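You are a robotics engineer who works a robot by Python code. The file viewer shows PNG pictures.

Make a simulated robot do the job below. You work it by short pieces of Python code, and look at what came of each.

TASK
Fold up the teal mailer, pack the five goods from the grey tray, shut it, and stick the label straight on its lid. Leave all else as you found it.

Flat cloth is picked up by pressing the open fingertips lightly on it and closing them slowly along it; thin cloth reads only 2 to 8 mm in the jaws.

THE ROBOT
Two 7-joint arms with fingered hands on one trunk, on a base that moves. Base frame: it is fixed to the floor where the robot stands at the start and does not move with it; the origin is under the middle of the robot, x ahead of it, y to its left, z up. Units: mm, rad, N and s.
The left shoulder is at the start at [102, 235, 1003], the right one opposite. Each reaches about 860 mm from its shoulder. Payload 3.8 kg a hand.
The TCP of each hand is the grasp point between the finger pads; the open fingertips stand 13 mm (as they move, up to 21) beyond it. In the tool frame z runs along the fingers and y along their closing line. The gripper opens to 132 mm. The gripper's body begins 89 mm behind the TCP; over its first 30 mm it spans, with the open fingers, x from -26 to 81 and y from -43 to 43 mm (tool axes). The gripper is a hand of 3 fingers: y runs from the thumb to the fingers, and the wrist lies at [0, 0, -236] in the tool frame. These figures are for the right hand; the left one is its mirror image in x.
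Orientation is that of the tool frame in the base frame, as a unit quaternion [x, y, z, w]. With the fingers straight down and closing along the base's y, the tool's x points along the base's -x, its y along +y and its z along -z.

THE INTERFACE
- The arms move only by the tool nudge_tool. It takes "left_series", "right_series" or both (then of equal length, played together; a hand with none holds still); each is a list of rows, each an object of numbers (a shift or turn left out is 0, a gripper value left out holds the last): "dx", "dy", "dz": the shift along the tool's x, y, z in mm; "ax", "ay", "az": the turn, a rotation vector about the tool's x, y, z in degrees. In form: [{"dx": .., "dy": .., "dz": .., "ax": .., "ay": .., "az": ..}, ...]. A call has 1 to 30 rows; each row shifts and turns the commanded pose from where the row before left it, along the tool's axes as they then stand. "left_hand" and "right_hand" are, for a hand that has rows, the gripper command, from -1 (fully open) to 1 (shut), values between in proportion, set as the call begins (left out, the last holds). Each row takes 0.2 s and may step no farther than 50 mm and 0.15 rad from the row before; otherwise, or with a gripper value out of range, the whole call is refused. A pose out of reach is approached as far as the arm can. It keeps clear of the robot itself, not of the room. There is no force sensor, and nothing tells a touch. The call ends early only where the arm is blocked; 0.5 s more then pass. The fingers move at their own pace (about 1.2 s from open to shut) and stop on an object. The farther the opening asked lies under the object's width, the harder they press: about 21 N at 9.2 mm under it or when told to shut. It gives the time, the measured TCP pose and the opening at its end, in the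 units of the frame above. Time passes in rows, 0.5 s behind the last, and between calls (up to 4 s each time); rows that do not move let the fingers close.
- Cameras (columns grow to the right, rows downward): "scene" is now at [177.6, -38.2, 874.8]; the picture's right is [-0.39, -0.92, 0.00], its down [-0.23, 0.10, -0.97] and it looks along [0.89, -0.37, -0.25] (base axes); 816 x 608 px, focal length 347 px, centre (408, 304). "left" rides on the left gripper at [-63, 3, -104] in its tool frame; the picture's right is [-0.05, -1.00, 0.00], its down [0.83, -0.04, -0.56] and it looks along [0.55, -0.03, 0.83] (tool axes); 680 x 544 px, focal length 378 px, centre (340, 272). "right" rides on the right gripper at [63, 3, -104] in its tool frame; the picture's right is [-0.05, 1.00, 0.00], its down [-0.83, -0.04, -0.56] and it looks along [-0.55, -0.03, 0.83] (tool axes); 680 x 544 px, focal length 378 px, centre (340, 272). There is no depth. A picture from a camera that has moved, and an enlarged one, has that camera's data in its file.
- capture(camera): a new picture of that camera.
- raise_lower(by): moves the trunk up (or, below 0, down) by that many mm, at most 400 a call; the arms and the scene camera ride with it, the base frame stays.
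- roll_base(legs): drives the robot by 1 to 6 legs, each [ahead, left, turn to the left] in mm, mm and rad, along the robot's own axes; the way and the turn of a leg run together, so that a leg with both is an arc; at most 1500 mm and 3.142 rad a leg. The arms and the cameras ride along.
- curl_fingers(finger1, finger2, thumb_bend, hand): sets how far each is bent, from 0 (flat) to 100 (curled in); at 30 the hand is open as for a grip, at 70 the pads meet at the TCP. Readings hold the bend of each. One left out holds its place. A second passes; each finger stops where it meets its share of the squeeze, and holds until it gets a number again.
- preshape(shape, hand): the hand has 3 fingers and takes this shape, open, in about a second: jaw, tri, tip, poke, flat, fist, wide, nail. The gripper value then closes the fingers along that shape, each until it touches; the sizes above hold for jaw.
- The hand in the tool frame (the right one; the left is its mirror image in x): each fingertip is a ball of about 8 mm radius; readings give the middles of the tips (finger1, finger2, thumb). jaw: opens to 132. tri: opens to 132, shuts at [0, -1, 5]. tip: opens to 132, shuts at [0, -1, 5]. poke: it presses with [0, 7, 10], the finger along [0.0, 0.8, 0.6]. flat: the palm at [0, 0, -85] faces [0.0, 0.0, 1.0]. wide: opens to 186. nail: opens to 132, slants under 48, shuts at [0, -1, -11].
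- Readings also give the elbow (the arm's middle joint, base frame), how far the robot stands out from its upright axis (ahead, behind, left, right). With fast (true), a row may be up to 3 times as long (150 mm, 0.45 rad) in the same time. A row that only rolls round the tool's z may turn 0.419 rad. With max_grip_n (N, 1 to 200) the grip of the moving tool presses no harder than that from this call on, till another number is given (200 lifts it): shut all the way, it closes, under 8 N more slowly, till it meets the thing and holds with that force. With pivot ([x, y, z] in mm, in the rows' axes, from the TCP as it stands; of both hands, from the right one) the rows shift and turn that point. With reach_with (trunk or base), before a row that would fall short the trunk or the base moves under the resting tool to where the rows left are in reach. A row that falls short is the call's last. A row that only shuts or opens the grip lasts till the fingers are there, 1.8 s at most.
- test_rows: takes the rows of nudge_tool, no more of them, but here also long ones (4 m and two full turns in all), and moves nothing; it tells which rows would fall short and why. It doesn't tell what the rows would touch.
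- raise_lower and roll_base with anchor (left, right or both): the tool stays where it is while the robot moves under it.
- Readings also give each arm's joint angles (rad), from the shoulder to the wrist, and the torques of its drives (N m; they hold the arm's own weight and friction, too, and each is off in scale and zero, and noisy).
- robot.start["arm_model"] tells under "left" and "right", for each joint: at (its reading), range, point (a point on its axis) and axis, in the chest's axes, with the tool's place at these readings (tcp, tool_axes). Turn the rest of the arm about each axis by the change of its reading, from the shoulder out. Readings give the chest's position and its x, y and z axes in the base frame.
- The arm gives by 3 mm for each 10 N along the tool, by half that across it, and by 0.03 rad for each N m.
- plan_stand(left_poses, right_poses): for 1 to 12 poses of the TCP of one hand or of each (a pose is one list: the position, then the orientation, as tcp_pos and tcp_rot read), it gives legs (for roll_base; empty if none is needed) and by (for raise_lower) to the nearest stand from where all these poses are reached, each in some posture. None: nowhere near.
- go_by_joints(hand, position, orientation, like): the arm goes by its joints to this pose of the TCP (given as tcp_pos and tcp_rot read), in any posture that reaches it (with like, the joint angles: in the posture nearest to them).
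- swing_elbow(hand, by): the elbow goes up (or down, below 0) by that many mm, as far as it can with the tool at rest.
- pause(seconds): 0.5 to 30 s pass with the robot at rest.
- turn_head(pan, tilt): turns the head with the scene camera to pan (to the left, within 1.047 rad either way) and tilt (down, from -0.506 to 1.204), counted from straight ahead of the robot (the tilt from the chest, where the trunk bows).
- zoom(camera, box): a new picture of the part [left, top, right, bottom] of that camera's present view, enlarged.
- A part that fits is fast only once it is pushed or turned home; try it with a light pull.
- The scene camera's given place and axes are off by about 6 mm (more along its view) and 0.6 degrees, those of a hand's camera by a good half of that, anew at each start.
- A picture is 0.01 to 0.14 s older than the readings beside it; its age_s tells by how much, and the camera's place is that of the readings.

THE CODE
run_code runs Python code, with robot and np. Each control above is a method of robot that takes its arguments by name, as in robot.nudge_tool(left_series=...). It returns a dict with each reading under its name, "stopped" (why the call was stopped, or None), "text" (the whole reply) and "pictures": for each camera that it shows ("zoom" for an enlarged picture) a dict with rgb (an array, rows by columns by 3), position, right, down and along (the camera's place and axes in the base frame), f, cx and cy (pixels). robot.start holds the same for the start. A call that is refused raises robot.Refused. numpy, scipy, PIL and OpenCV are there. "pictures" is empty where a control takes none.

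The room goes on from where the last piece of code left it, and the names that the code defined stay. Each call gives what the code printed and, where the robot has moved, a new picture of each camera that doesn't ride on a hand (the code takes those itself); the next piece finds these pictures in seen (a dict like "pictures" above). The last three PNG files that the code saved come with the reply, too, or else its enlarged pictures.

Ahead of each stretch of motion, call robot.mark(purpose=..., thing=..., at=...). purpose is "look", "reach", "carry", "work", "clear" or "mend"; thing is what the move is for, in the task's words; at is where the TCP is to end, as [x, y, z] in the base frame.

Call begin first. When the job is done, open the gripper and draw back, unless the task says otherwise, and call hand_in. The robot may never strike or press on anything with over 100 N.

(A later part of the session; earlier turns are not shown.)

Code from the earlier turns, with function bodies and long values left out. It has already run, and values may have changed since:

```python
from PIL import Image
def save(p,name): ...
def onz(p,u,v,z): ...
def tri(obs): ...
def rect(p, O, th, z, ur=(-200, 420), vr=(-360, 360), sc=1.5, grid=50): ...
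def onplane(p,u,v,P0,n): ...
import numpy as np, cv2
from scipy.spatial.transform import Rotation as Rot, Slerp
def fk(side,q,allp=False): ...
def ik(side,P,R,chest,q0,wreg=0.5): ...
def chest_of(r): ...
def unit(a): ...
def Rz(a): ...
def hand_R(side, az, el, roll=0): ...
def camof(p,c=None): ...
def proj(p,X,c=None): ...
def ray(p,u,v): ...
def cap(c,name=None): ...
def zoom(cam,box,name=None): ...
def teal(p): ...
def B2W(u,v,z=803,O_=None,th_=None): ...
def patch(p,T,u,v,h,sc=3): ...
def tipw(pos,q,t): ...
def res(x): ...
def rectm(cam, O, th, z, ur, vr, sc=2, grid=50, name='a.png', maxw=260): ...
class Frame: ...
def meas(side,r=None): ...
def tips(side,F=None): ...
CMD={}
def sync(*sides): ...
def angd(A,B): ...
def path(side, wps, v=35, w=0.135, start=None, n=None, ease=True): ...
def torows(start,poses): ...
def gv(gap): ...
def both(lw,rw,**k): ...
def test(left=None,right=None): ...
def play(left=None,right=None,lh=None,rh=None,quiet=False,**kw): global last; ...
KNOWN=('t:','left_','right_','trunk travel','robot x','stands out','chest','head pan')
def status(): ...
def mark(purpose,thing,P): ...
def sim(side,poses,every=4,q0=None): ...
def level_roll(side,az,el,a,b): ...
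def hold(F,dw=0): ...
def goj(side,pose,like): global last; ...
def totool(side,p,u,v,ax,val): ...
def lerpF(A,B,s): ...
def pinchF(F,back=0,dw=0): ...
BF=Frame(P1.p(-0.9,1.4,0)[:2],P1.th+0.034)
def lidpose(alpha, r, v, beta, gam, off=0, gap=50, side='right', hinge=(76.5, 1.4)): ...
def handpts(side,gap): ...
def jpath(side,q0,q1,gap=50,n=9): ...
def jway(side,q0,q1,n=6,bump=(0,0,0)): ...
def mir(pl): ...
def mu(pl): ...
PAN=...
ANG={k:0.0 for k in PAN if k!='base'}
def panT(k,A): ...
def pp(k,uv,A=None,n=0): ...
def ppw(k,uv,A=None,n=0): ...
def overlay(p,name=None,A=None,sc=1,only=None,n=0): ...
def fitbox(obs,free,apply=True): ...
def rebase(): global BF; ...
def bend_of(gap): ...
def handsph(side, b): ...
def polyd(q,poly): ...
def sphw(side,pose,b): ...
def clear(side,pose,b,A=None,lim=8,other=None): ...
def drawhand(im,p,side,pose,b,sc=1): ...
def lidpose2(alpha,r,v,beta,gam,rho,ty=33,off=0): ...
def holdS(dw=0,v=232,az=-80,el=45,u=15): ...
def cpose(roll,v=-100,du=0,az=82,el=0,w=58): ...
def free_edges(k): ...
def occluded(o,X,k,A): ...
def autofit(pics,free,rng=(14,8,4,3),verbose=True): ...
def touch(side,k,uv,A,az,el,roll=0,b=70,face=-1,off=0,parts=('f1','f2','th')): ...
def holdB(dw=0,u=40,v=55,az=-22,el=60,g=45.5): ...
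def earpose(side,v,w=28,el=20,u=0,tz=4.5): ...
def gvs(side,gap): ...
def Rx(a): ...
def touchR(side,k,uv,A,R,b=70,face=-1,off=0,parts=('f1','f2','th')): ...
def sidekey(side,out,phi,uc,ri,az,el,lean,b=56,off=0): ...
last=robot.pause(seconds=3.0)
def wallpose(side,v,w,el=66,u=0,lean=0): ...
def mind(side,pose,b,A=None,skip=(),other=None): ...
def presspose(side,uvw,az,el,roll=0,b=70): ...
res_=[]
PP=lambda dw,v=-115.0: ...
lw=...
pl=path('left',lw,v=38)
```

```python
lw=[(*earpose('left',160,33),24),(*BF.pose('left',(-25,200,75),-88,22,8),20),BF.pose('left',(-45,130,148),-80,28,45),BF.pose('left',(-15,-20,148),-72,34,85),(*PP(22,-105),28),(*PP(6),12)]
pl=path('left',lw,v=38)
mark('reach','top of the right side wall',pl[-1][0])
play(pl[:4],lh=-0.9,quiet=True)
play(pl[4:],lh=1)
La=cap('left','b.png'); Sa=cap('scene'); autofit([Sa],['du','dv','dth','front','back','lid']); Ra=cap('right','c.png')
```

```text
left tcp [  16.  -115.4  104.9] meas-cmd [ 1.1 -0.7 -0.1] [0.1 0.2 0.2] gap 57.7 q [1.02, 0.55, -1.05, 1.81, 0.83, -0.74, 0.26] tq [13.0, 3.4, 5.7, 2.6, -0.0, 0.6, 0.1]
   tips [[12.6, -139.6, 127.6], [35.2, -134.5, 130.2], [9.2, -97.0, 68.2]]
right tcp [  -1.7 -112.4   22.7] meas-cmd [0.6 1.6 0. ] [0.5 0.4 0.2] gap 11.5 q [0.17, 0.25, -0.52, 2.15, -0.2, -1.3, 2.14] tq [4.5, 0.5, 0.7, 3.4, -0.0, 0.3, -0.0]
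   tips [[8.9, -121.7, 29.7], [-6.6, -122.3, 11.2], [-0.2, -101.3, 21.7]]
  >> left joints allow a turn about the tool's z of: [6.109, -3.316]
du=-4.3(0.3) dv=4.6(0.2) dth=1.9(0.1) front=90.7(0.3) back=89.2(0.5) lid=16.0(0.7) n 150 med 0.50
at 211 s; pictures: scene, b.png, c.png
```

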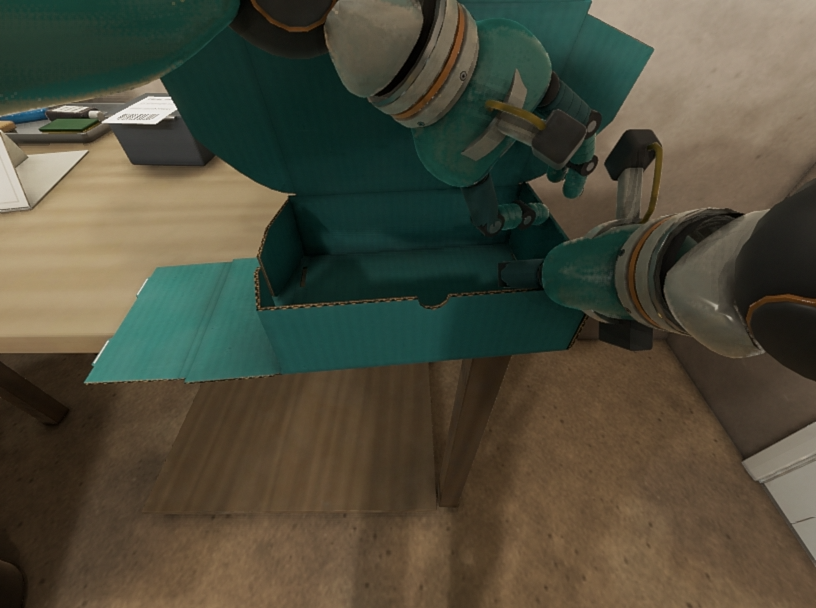

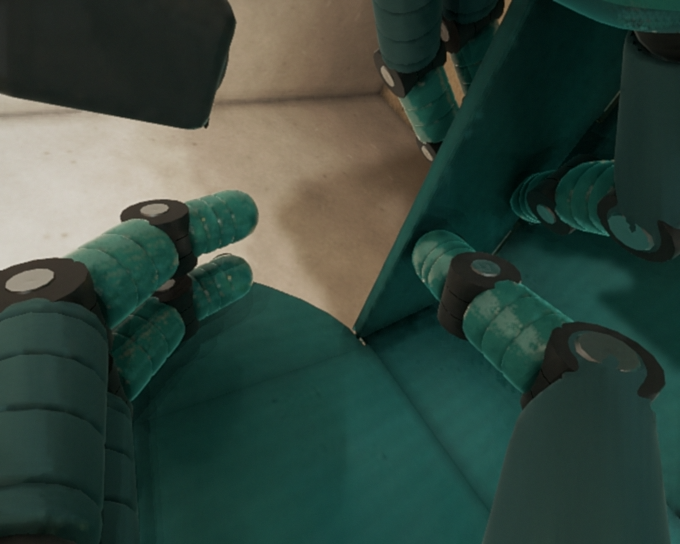

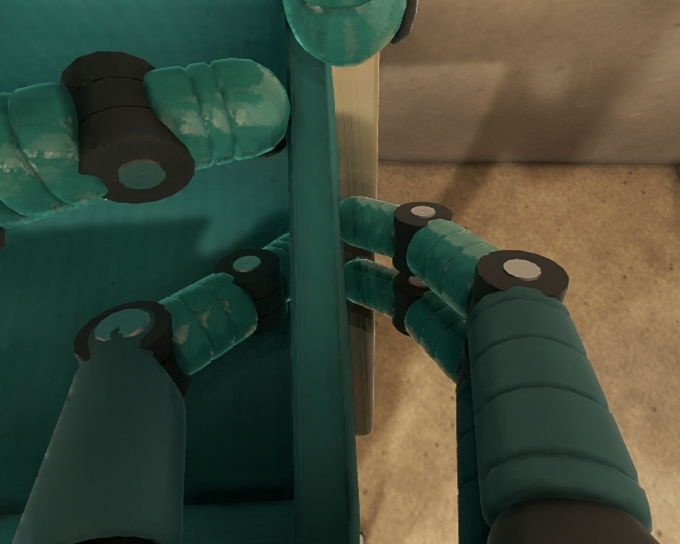

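```python
rebase()
P,R_=CMD['left']
tgt=(P+BF.R@np.array([0,10,20]),R_)
play(path('left',[tgt],v=10)+[tgt]*3,lh=1); print(last['left_fingertips'],last['left_bend'])
Ra=cap('right','c.png')
```

```text
left tcp [  16.2 -108.5  126. ] meas-cmd [1.  1.4 1. ] [0.1 0.2 0.2] gap 0.0 q [1.05, 0.6, -1.04, 1.87, 0.86, -0.77, 0.29] tq [13.3, 3.0, 5.7, 2.8, -0.2, 0.6, 0.1]
   tips [[6.7, -118.9, 126.7], [30.5, -111.5, 125.8], [14.7, -105.3, 113.7]]
right tcp [  -1.  -117.5   22.7] meas-cmd [1.  1.1 0. ] [0.4 0.4 0.1] gap 12.0 q [0.18, 0.25, -0.52, 2.15, -0.21, -1.3, 2.14] tq [4.3, 0.2, 0.1, 3.6, 0.1, 0.3, -0.1]
   tips [[9.5, -128.5, 29.1], [-6.2, -127.2, 11.2], [0.9, -106.5, 21.6]]
  >> left joints allow a turn about the tool's z of: [6.109, -3.491]
[[-12.3, 4.5, 5.3], [12.6, 4.1, 6.1], [-0.4, -12.1, 4.2]] [72.0, 71.0, 68.0]
at 215 s; pictures: scene, c.png
```

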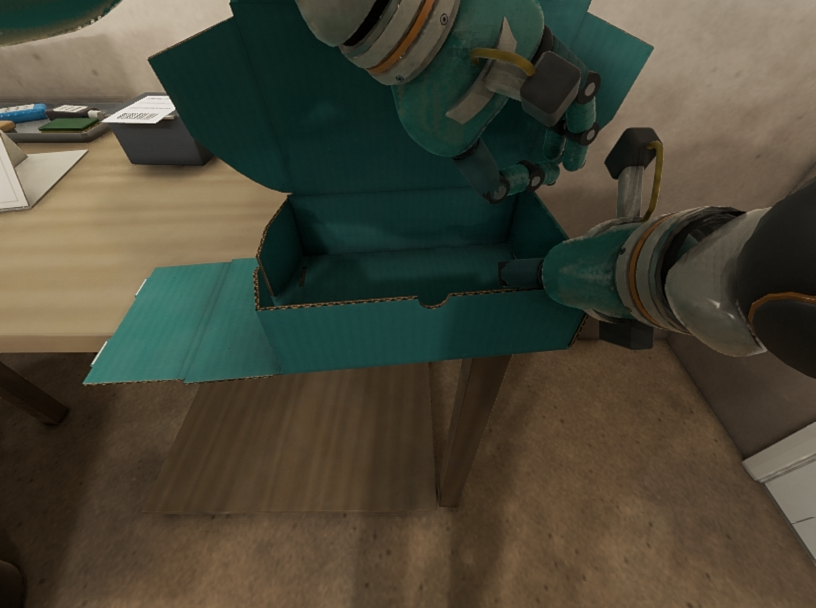

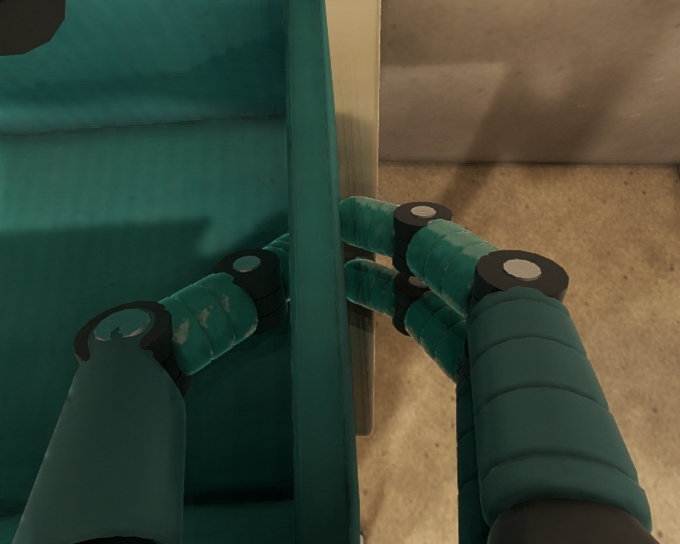

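```python
P,R_=CMD['left']; t=tips('left',BF)[2]; d=np.array([15,-116.3,89])-t
pd=lambda dw:(P+BF.R@(d+[0,0,dw]),R_)
mark('work','top of the right side wall',pd(-12)[0])
play(path('left',[(*pd(8),10),(*pd(-2),5),(*pd(-12),4)]))
print(last['text'][-300:])
Ra=cap('right','c.png'); La=cap('left','b.png')
```

```text
left tcp [  14.6 -119.7   91.1] meas-cmd [-0.9  1.2  2.8] [-0.1 -0.   0.2] gap 0.0 q [1.0, 0.55, -1.07, 1.79, 0.81, -0.71, 0.26] tq [11.8, 2.8, 3.7, 2.5, 0.1, 0.4, 0.1]
   tips [[3.7, -126.9, 89.8], [27.2, -119.3, 89.6], [15.0, -119.4, 87.0]]
right tcp [  -1.  -117.4   22.7] meas-cmd [1.  1.2 0. ] [0.4 0.4 0.1] gap 12.0 q [0.18, 0.25, -0.52, 2.15, -0.21, -1.3, 2.14] tq [4.2, 0.5, 0.0, 3.7, 0.2, 0.5, -0.0]
   tips [[9.5, -128.4, 29.1], [-6.2, -127.1, 11.2], [0.9, -106.4, 21.6]]
  >> left joints allow a turn about the tool's z of: [6.109, -3.142]
142]
trunk travel left (down, up): [-480.0, 1.0]
robot x, y, heading: [-45.9, -144.3, -0.262]
stands out: [487.0, 280.0, 402.0, 374.0]
chest position: [-58.6, -142.1, 1182.1]
chest axes: [[0.9579, -0.2583, -0.1255], [0.2603, 0.9655, -0.0001], [0.1212, -0.0326, 0.9921]]
head pan, tilt: [0.002, 0.799]
at 217 s; pictures: scene, c.png, b.png
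```

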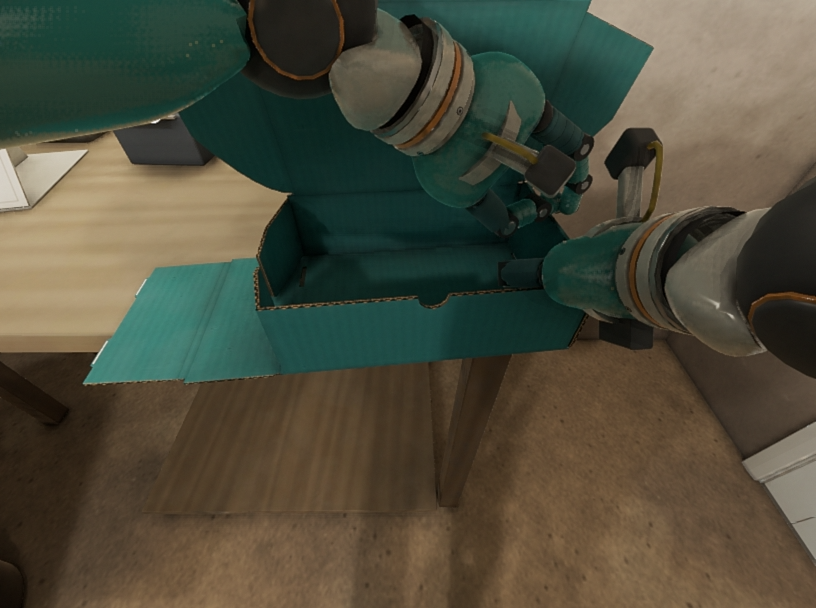

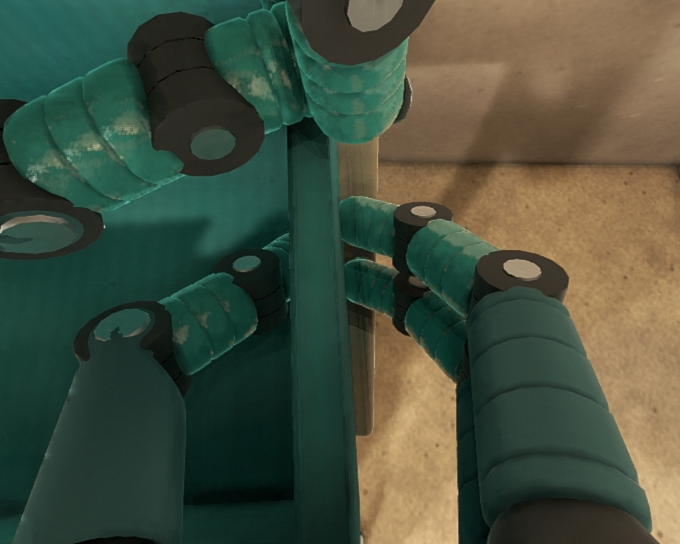

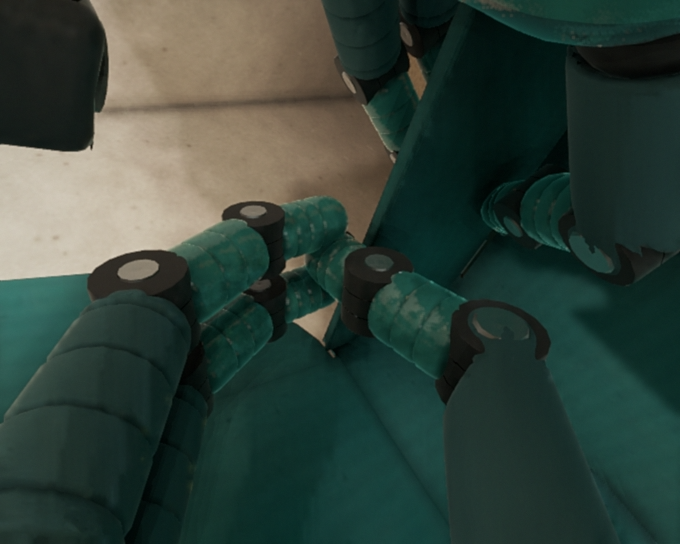

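```python
P,R_=CMD['left']
play(path('left',[(P+BF.R@np.array([0,3,-12]),R_)],v=3.5)); print(last['left_fingertips'])
print([l for l in last['text'].split('\n') if 'lick' in l or 'ear' in l or 'ound' in l])
Ra=cap('right','c.png'); z=zoom('left',[400,80,640,300],'z1.png')
```

```text
left tcp [  14.5 -117.5   85.8] meas-cmd [-1.1  0.4  9.5] [-0.6 -0.2 -0. ] gap 0.0 q [0.99, 0.55, -1.08, 1.78, 0.8, -0.69, 0.25] tq [7.5, 5.1, -0.9, -0.5, 0.3, -1.6, 0.1]
   tips [[3.6, -124.6, 84.5], [27.1, -117.2, 84.3], [14.8, -117.5, 88.0]]
right tcp [  -1.1 -117.3   22.6] meas-cmd [ 0.8  1.3 -0.1] [0.4 0.4 0.1] gap 11.9 q [0.18, 0.25, -0.52, 2.15, -0.21, -1.3, 2.14] tq [4.0, 0.2, -0.3, 3.2, 0.4, 0.0, -0.1]
   tips [[9.4, -128.3, 29.0], [-6.3, -127.0, 11.1], [0.8, -106.3, 21.5]]
  >> left joints allow a turn about the tool's z of: [6.109, -3.142]
[[-12.6, 0.8, 3.5], [12.1, 0.8, 3.8], [0.3, 1.9, -1.2]]
[]
at 219 s; pictures: scene, c.png, z1.png
```

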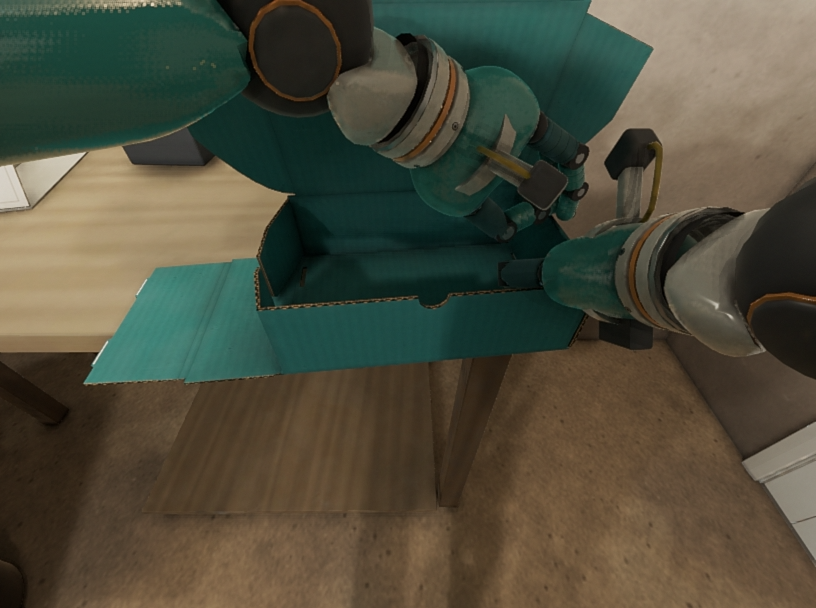

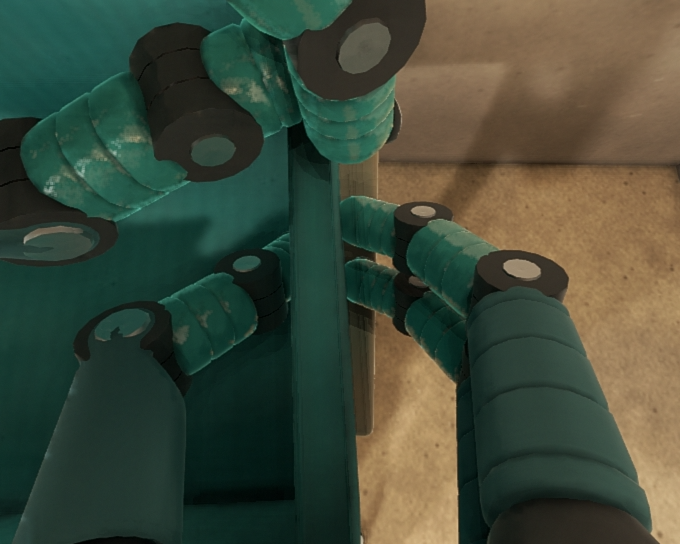

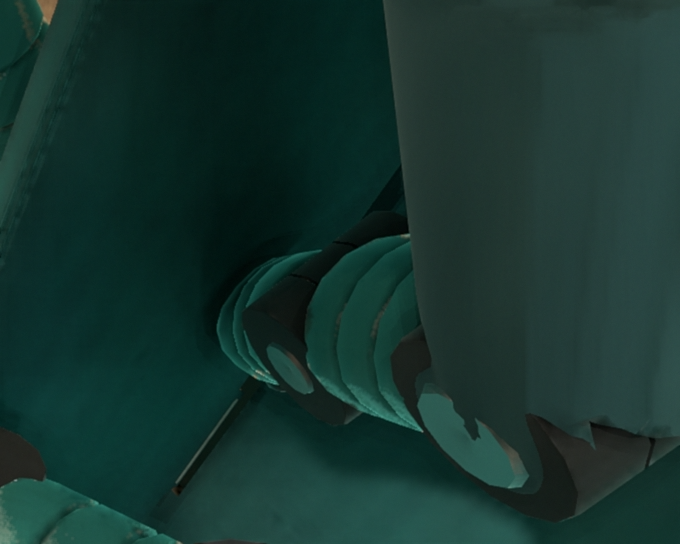

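```python
print(list(last.keys())); print(last['text'])
def bright(p,name,g=2.2):
    Image.fromarray(np.clip(p['rgb'].astype(float)*g,0,255).astype(np.uint8)).save(name)
z=zoom('left',[435,195,535,275]); bright(z,'z1.png')
z=zoom('scene',[470,215,570,290]); bright(z,'z2.png')
```

```text
['stopped', 'text', 't', 'left_tcp_pos', 'left_tcp_rot', 'left_finger_gap', 'left_shape', 'left_bend', 'left_fingertips', 'left_joint angles', 'left_joint torques', 'left_elbow', 'right_tcp_pos', 'right_tcp_rot', 'right_finger_gap', 'right_shape', 'right_bend', 'right_fingertips', 'right_joint angles', 'right_joint torques', 'right_elbow', "left joints allow a turn about the tool's z of", 'trunk travel left (down, up)', 'robot x, y, heading', 'stands out', 'chest position', 'chest axes', 'head pan, tilt', 'pictures']
t: 218.6
left_tcp_pos: [372.4, -377.9, 886.8]
left_tcp_rot: [0.881, 0.075, 0.04, 0.465]
left_finger_gap: 0.0
left_shape: wide
left_bend: [73.0, 73.0, 75.0]
left_fingertips: [[-12.6, 0.8, 3.5], [12.1, 0.8, 3.8], [0.3, 1.9, -1.2]]
left_joint angles: [0.99, 0.548, -1.077, 1.784, 0.803, -0.689, 0.251]
left_joint torques: [7.47, 5.12, -0.87, -0.54, 0.31, -1.57, 0.11]
left_elbow: [313.6, 108.7, 1013.6]
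right_tcp_pos: [357.0, -375.4, 823.6]
right_tcp_rot: [0.902, -0.083, 0.422, 0.035]
right_finger_gap: 11.9
right_shape: wide
right_bend: [70.0, 69.0, 67.0]
right_fingertips: [[11.9, 10.6, 4.2], [-11.9, 10.0, 3.6], [0.1, -11.0, 1.9]]
right_joint angles: [0.176, 0.251, -0.518, 2.147, -0.206, -1.3, 2.14]
right_joint torques: [4.01, 0.17, -0.28, 3.2, 0.36, 0.05, -0.07]
right_elbow: [-74.5, -454.7, 864.0]
left joints allow a turn about the tool's z of: [6.109, -3.142]
trunk travel left (down, up): [-480.0, 1.0]
robot x, y, heading: [-45.9, -144.3, -0.262]
stands out: [486.0, 280.0, 404.0, 374.0]
chest position: [-61.3, -141.6, 1183.4]
chest axes: [[0.958, -0.2583, -0.1243], [0.2603, 0.9655, -0.0003], [0.1201, -0.0321, 0.9922]]
head pan, tilt: [0.002, 0.799]
at 219 s; pictures: z1.png, z2.png
```

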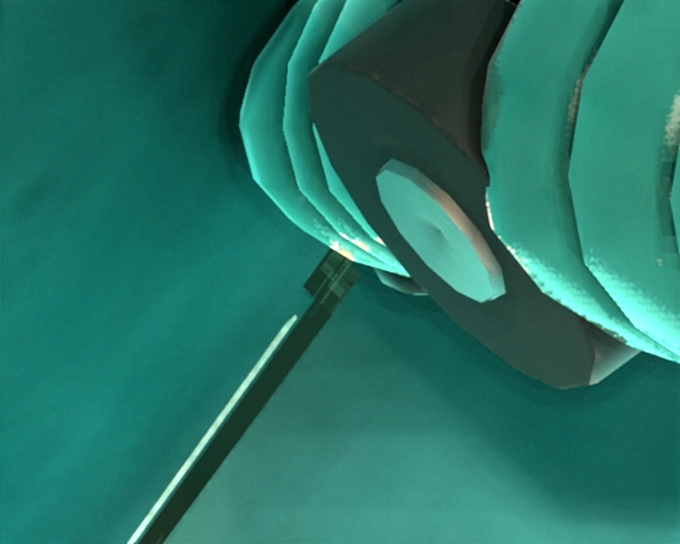

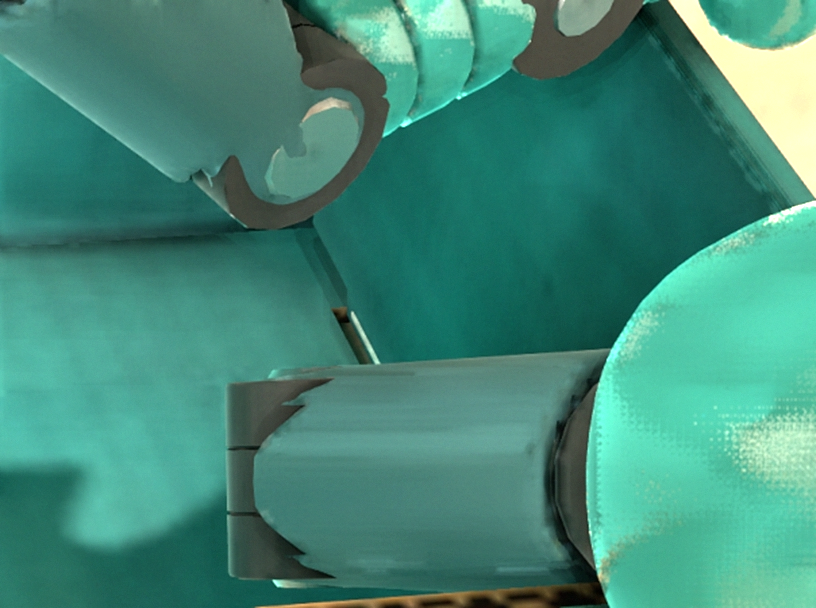

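```python
zl=zoom('left',[435,195,535,275]); zs=zoom('scene',[470,215,570,290])
def line2d(p,a,b):
    # plane through the camera and an image line; returns its trace in the (v,w) plane at u=40
    o,d1=ray(p,*a); _,d2=ray(p,*b); n=np.cross(d1,d2)@BF.R; o=BF.inv(o); c=n@o-n[0]*40; k=np.hypot(n[1],n[2]); return n[1:]/k,c/k
for nm,(a,b) in dict(edge=(((362,280),(165,540)),((333,308),(360,363))),mark=(((295,317),(133,540)),((352,312),(378,363)))).items():
    n1,c1=line2d(zl,*a); n2,c2=line2d(zs,*b); print(nm,n1.round(2).tolist(),round(c1,2),n2.round(2).tolist(),round(c2,2), 'v at w=2.8:',(c1-n1[1]*2.8)/n1[0],(c2-n2[1]*2.8)/n2[0])
print(BF.inv(camof(zl)[0]),BF.inv(camof(zs)[0]))
```

```text
edge [-0.94, 0.34] 106.87 [0.86, -0.52] -97.96 v at w=2.8: -112.8266656901479 -112.86894697725222
mark [-0.93, 0.36] 108.07 [0.85, -0.53] -99.26 v at w=2.8: -114.85868254926952 -115.3196420767079
[-66.2 -60.1 140.6] [-241.    38.6  240.6]
at 219 s; pictures: 305_zoom.png, 306_zoom.png
```

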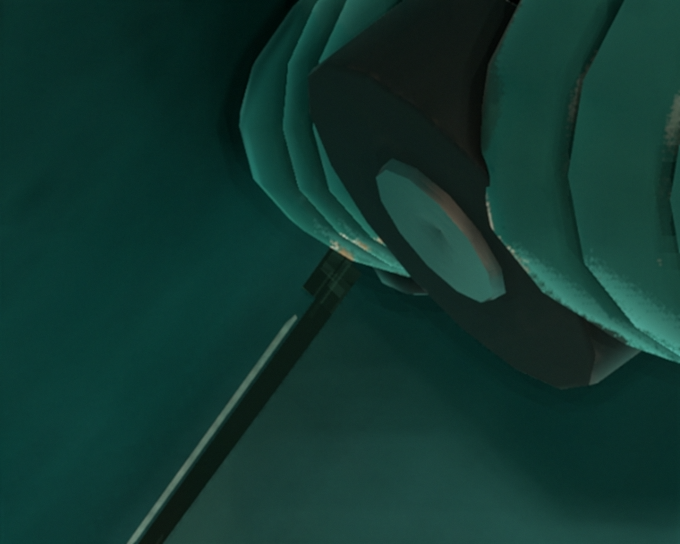

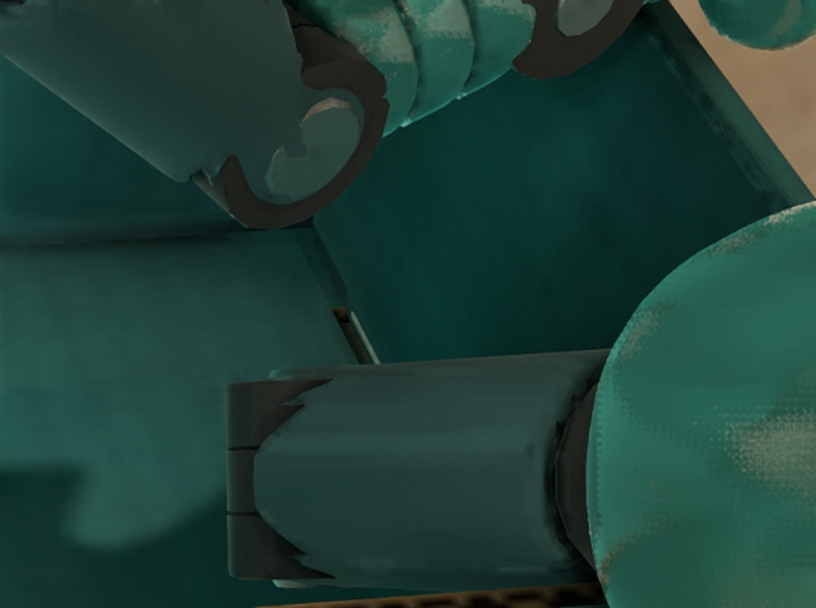

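```python
LOG=[]
_nudge=robot.nudge_tool
def status():
    for s in('left','right'):
        P,R=meas(s); e=np.degrees(Rot.from_matrix(R@CMD[s][1].T).as_rotvec())
        print(s,'tcp',BF.inv(P).round(1),'meas-cmd',(BF.inv(P)-BF.inv(CMD[s][0])).round(1),(e@BF.R).round(1),'gap',last[s+'_finger_gap'],'q',np.round(last[s+'_joint angles'],2).tolist(),'tq',np.round(last[s+'_joint torques'],1).tolist())
        print('   tips',tips(s,BF).round(1).tolist())
def news(r):
    for l in r['text'].split('\n'):
        if not l.startswith(KNOWN+('left joints allow','right joints allow')): print('  NEWS>>',l)
def play(left=None,right=None,lh=None,rh=None,quiet=False,**kw):
    global last
    ps={s:list(p) for s,p in(('left',left),('right',right)) if p}
    for s,g in(('left',lh),('right',rh)):
        if g is not None and s not in ps: ps[s]=[CMD[s]]
    n=max(len(p) for p in ps.values())
    for s in ps: ps[s]+=[ps[s][-1]]*(n-len(ps[s]))
    for i in range(0,n,30):
        a={s+'_series':torows(CMD[s],p[i:i+30]) for s,p in ps.items()}
        if i==0:
            if lh is not None:a['left_hand']=lh
            if rh is not None:a['right_hand']=rh
        last=robot.nudge_tool(**a,**kw); LOG.append(last['text']); news(last)
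        for s,p in ps.items(): CMD[s]=p[i:i+30][-1]
        if last['stopped']: print('STOPPED',last['stopped']); status(); return False
    if not quiet: status()
    return True
play(right=[CMD['right']]*5,rh=1,max_grip_n=7)
z=zoom('left',[435,195,535,275]); bright(z,'z1.png')
z=zoom('scene',[470,215,570,290]); bright(z,'z2.png')
```

```text
left tcp [  14.5 -117.3   85.7] meas-cmd [-1.1  0.6  9.4] [-0.6 -0.3  0. ] gap 0.0 q [0.99, 0.55, -1.08, 1.78, 0.8, -0.69, 0.25] tq [7.3, 4.0, 0.0, -0.5, 0.2, -1.5, 0.2]
   tips [[3.5, -124.4, 84.4], [27.2, -118.5, 83.6], [14.8, -117.3, 87.9]]
right tcp [  -1.3 -117.3   22.7] meas-cmd [0.6 1.3 0. ] [0.5 0.4 0. ] gap 12.4 q [0.18, 0.25, -0.52, 2.15, -0.21, -1.3, 2.14] tq [4.1, 0.3, 0.2, 3.8, 0.2, 0.3, -0.1]
   tips [[9.8, -128.6, 28.9], [-6.3, -128.1, 12.0], [1.4, -105.7, 21.6]]
at 220 s; pictures: scene, z1.png, z2.png
```

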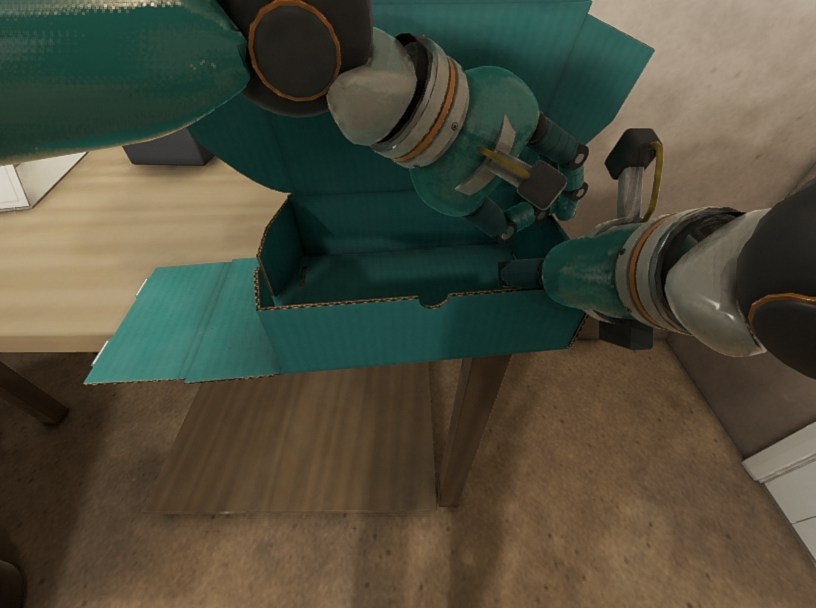

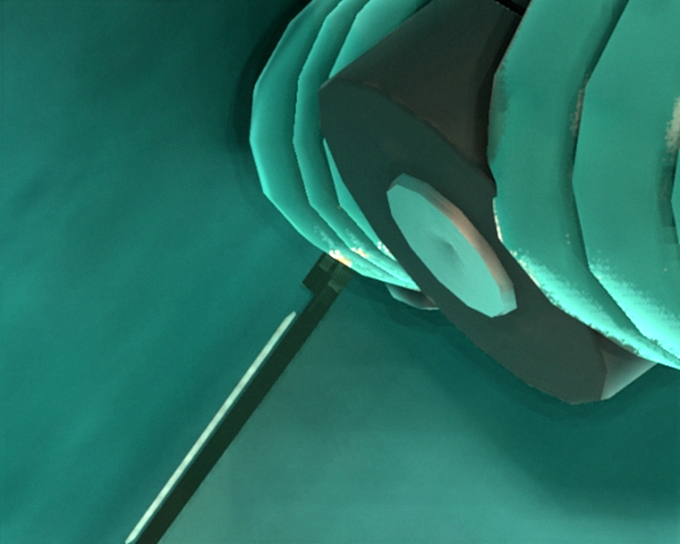

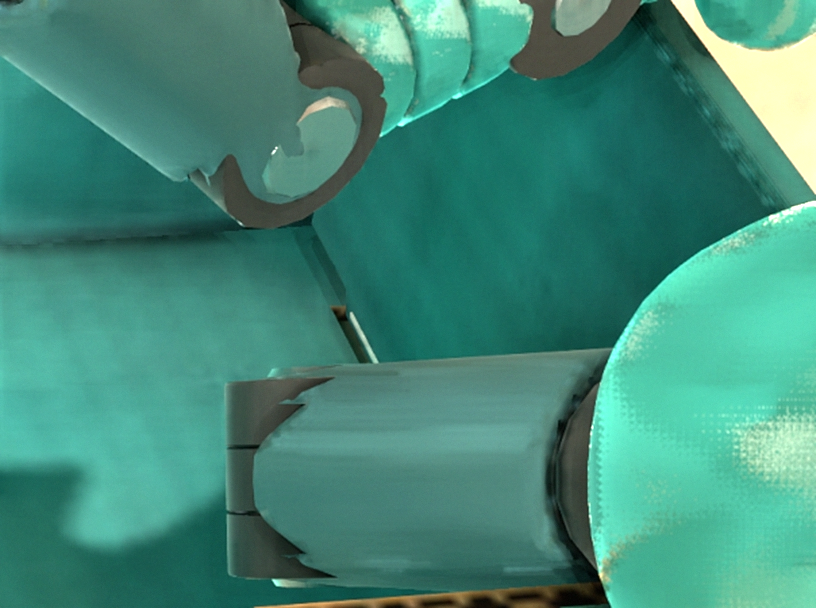

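```python
f2=np.array([12.1,1.5,4.0])
def pl2(v,w): return BF.pose('left',(27,v,w),-68,37,78,tip=f2)
print(clear('left',pl2(-115,86),71,other=(meas('right'),67)))
play(path('left',[(*pl2(-116.5,88),7),(*pl2(-114.5,86),4),(*pl2(-114.5,68),4)],w=0.08))
z=zoom('left',[435,175,555,275]); bright(z,'z1.png')
z=zoom('scene',[470,215,570,290]); bright(z,'z2.png'); Ra=cap('right','c.png')
```

```text
thT-earBR- 8, thT-outR+ -4, thT-spR- -6, thD-inR- -6, thP-OTHERthP 8
left tcp [  13.4 -117.2   83.7] meas-cmd [-1.3 -0.5 12.5] [-1.  -0.9 -0.4] gap 0.0 q [0.92, 0.49, -0.99, 1.82, 0.7, -0.82, 0.49] tq [4.0, 5.5, -3.5, -2.3, 0.6, -2.7, 0.2]
   tips [[4.8, -127.6, 84.6], [27.6, -117.7, 81.5], [14.6, -118.0, 85.9]]
right tcp [  -1.5 -117.3   22.2] meas-cmd [ 0.4  1.3 -0.5] [0.6 0.4 0.2] gap 10.9 q [0.18, 0.25, -0.52, 2.14, -0.2, -1.3, 2.14] tq [3.9, -0.7, -0.7, 4.0, 0.2, 0.0, -0.1]
   tips [[9.6, -128.5, 28.4], [-6.5, -128.0, 11.5], [1.2, -105.4, 20.8]]
at 223 s; pictures: scene, z1.png, z2.png, c.png
```

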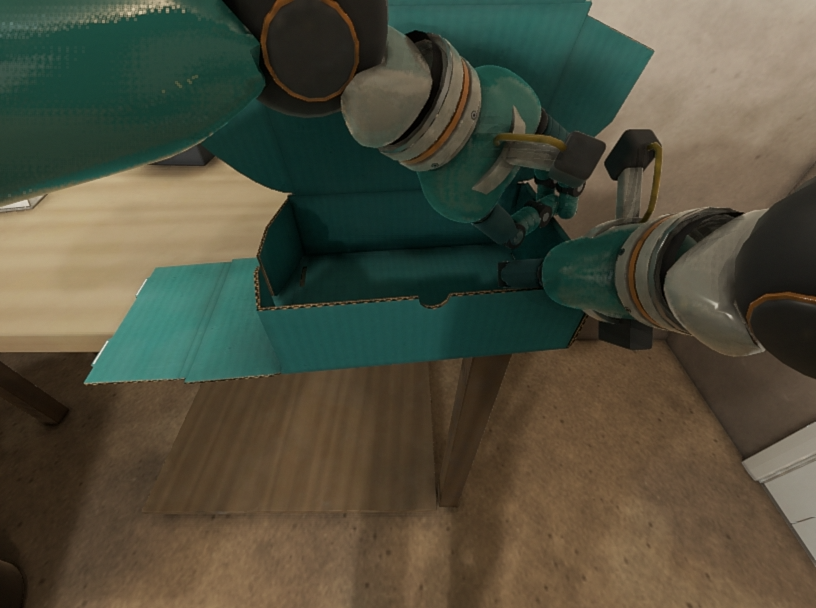

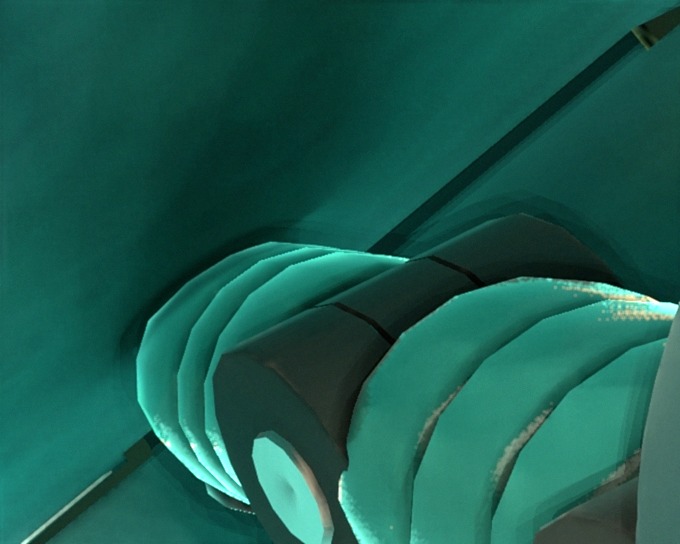

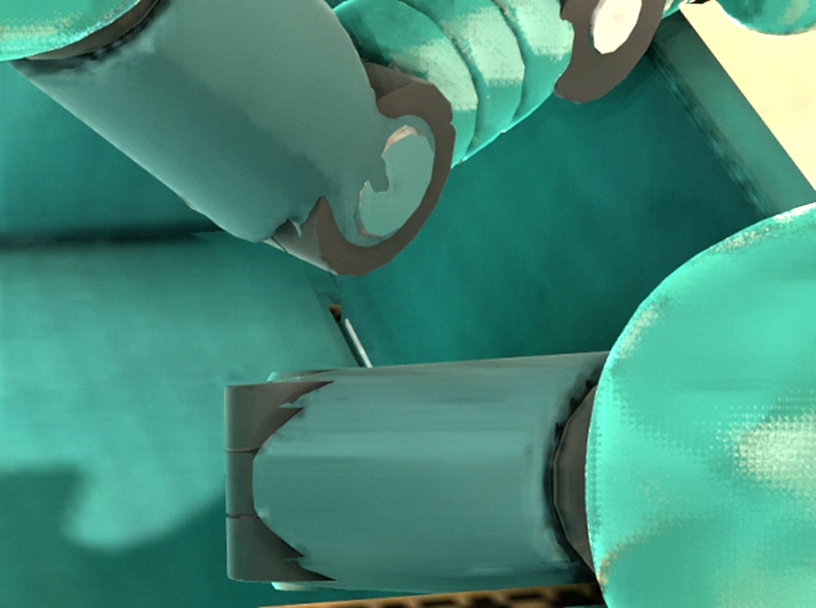

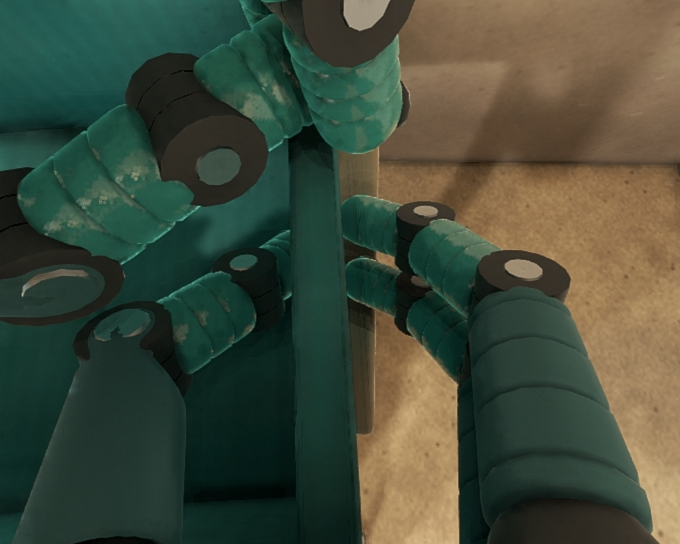

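```python
play(path('left',[(*pl2(-113.5,59),3)]))
z=zoom('left',[420,150,580,290]); bright(z,'z1.png')
z=zoom('scene',[470,215,570,290]); bright(z,'z2.png')
```

```text
left tcp [  13.  -116.7   82.7] meas-cmd [-1.8 -1.  20.5] [-1.6 -1.5 -0.4] gap 0.0 q [0.9, 0.49, -0.99, 1.81, 0.69, -0.8, 0.48] tq [0.4, 5.5, -6.8, -6.1, 1.0, -4.1, 0.3]
   tips [[4.3, -127.1, 83.6], [27.6, -118.0, 80.7], [14.7, -117.8, 86.7]]
right tcp [  -1.6 -117.2   22.4] meas-cmd [ 0.3  1.4 -0.3] [0.6 0.4 0.2] gap 10.7 q [0.18, 0.25, -0.52, 2.14, -0.2, -1.3, 2.14] tq [4.8, -0.2, -0.8, 4.2, 0.6, 0.3, -0.1]
   tips [[9.5, -128.4, 28.6], [-6.6, -127.9, 11.7], [1.0, -105.3, 21.0]]
at 224 s; pictures: scene, z1.png, z2.png
```

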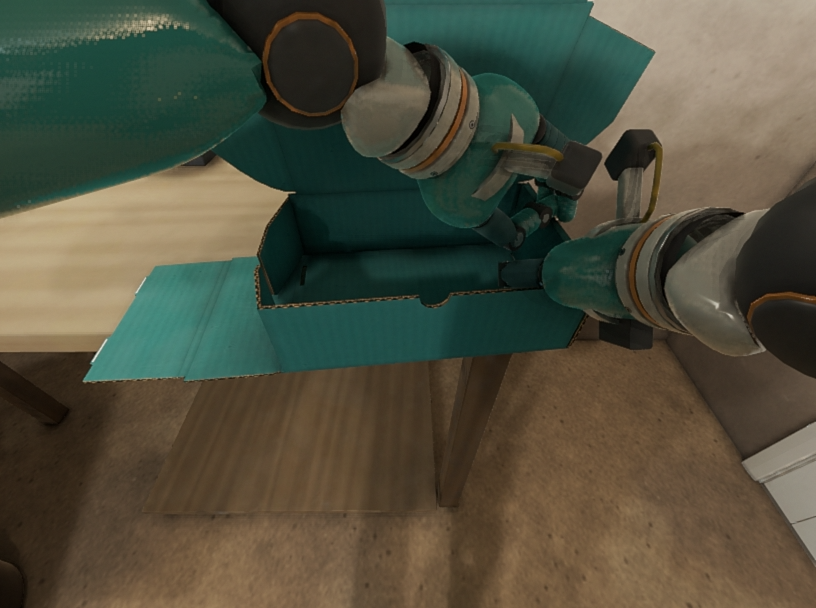

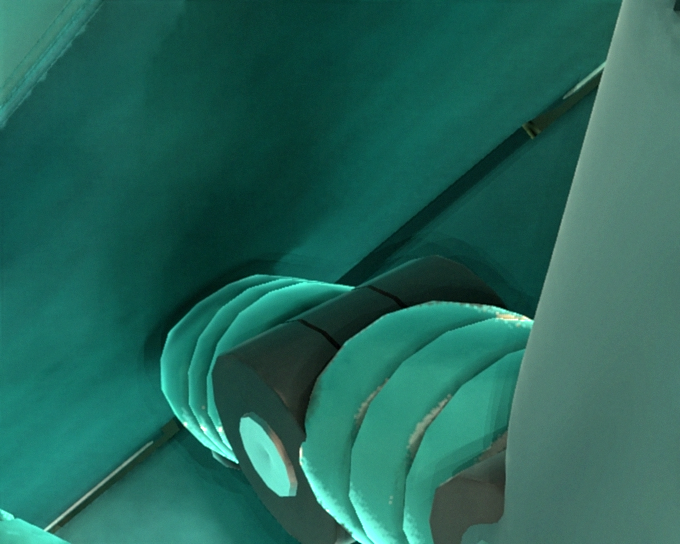

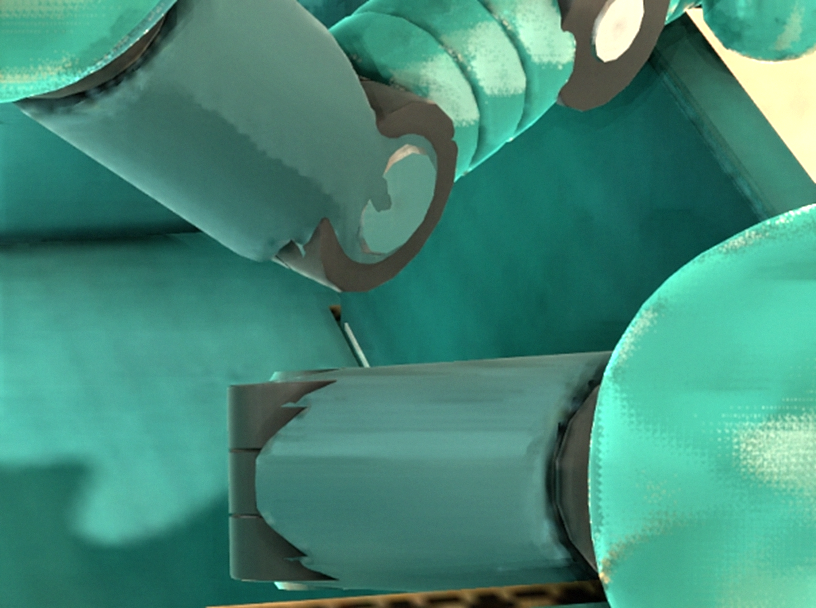

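```python
zl=zoom('left',[415,245,475,295]); bright(zl,'z3.png')
mark('clear','top of the right side wall',pl2(-108,105)[0])
play(path('left',[(*pl2(-114,84),9),(*pl2(-110,102),9)]))
z=zoom('left',[400,130,600,290]); bright(z,'z1.png')
z=zoom('scene',[470,215,570,290]); bright(z,'z2.png')
```

```text
left tcp [  14.8 -112.4  105.1] meas-cmd [-0.  -0.3 -0.1] [-0.1 -0.  -0.1] gap 0.0 q [0.95, 0.51, -0.96, 1.86, 0.74, -0.89, 0.51] tq [12.2, 2.5, 5.0, 3.2, -0.2, 0.7, 0.1]
   tips [[5.9, -121.0, 105.3], [26.3, -109.8, 100.4], [15.5, -113.4, 106.1]]
right tcp [  -0.6 -117.8   23.3] meas-cmd [1.3 0.8 0.6] [0.4 0.4 0.2] gap 10.7 q [0.18, 0.25, -0.52, 2.15, -0.21, -1.3, 2.14] tq [4.7, 0.2, 0.9, 3.9, -0.3, 0.1, -0.1]
   tips [[10.5, -129.0, 29.5], [-5.6, -128.6, 12.6], [2.0, -106.0, 21.9]]
at 228 s; pictures: scene, z3.png, z1.png, z2.png
```

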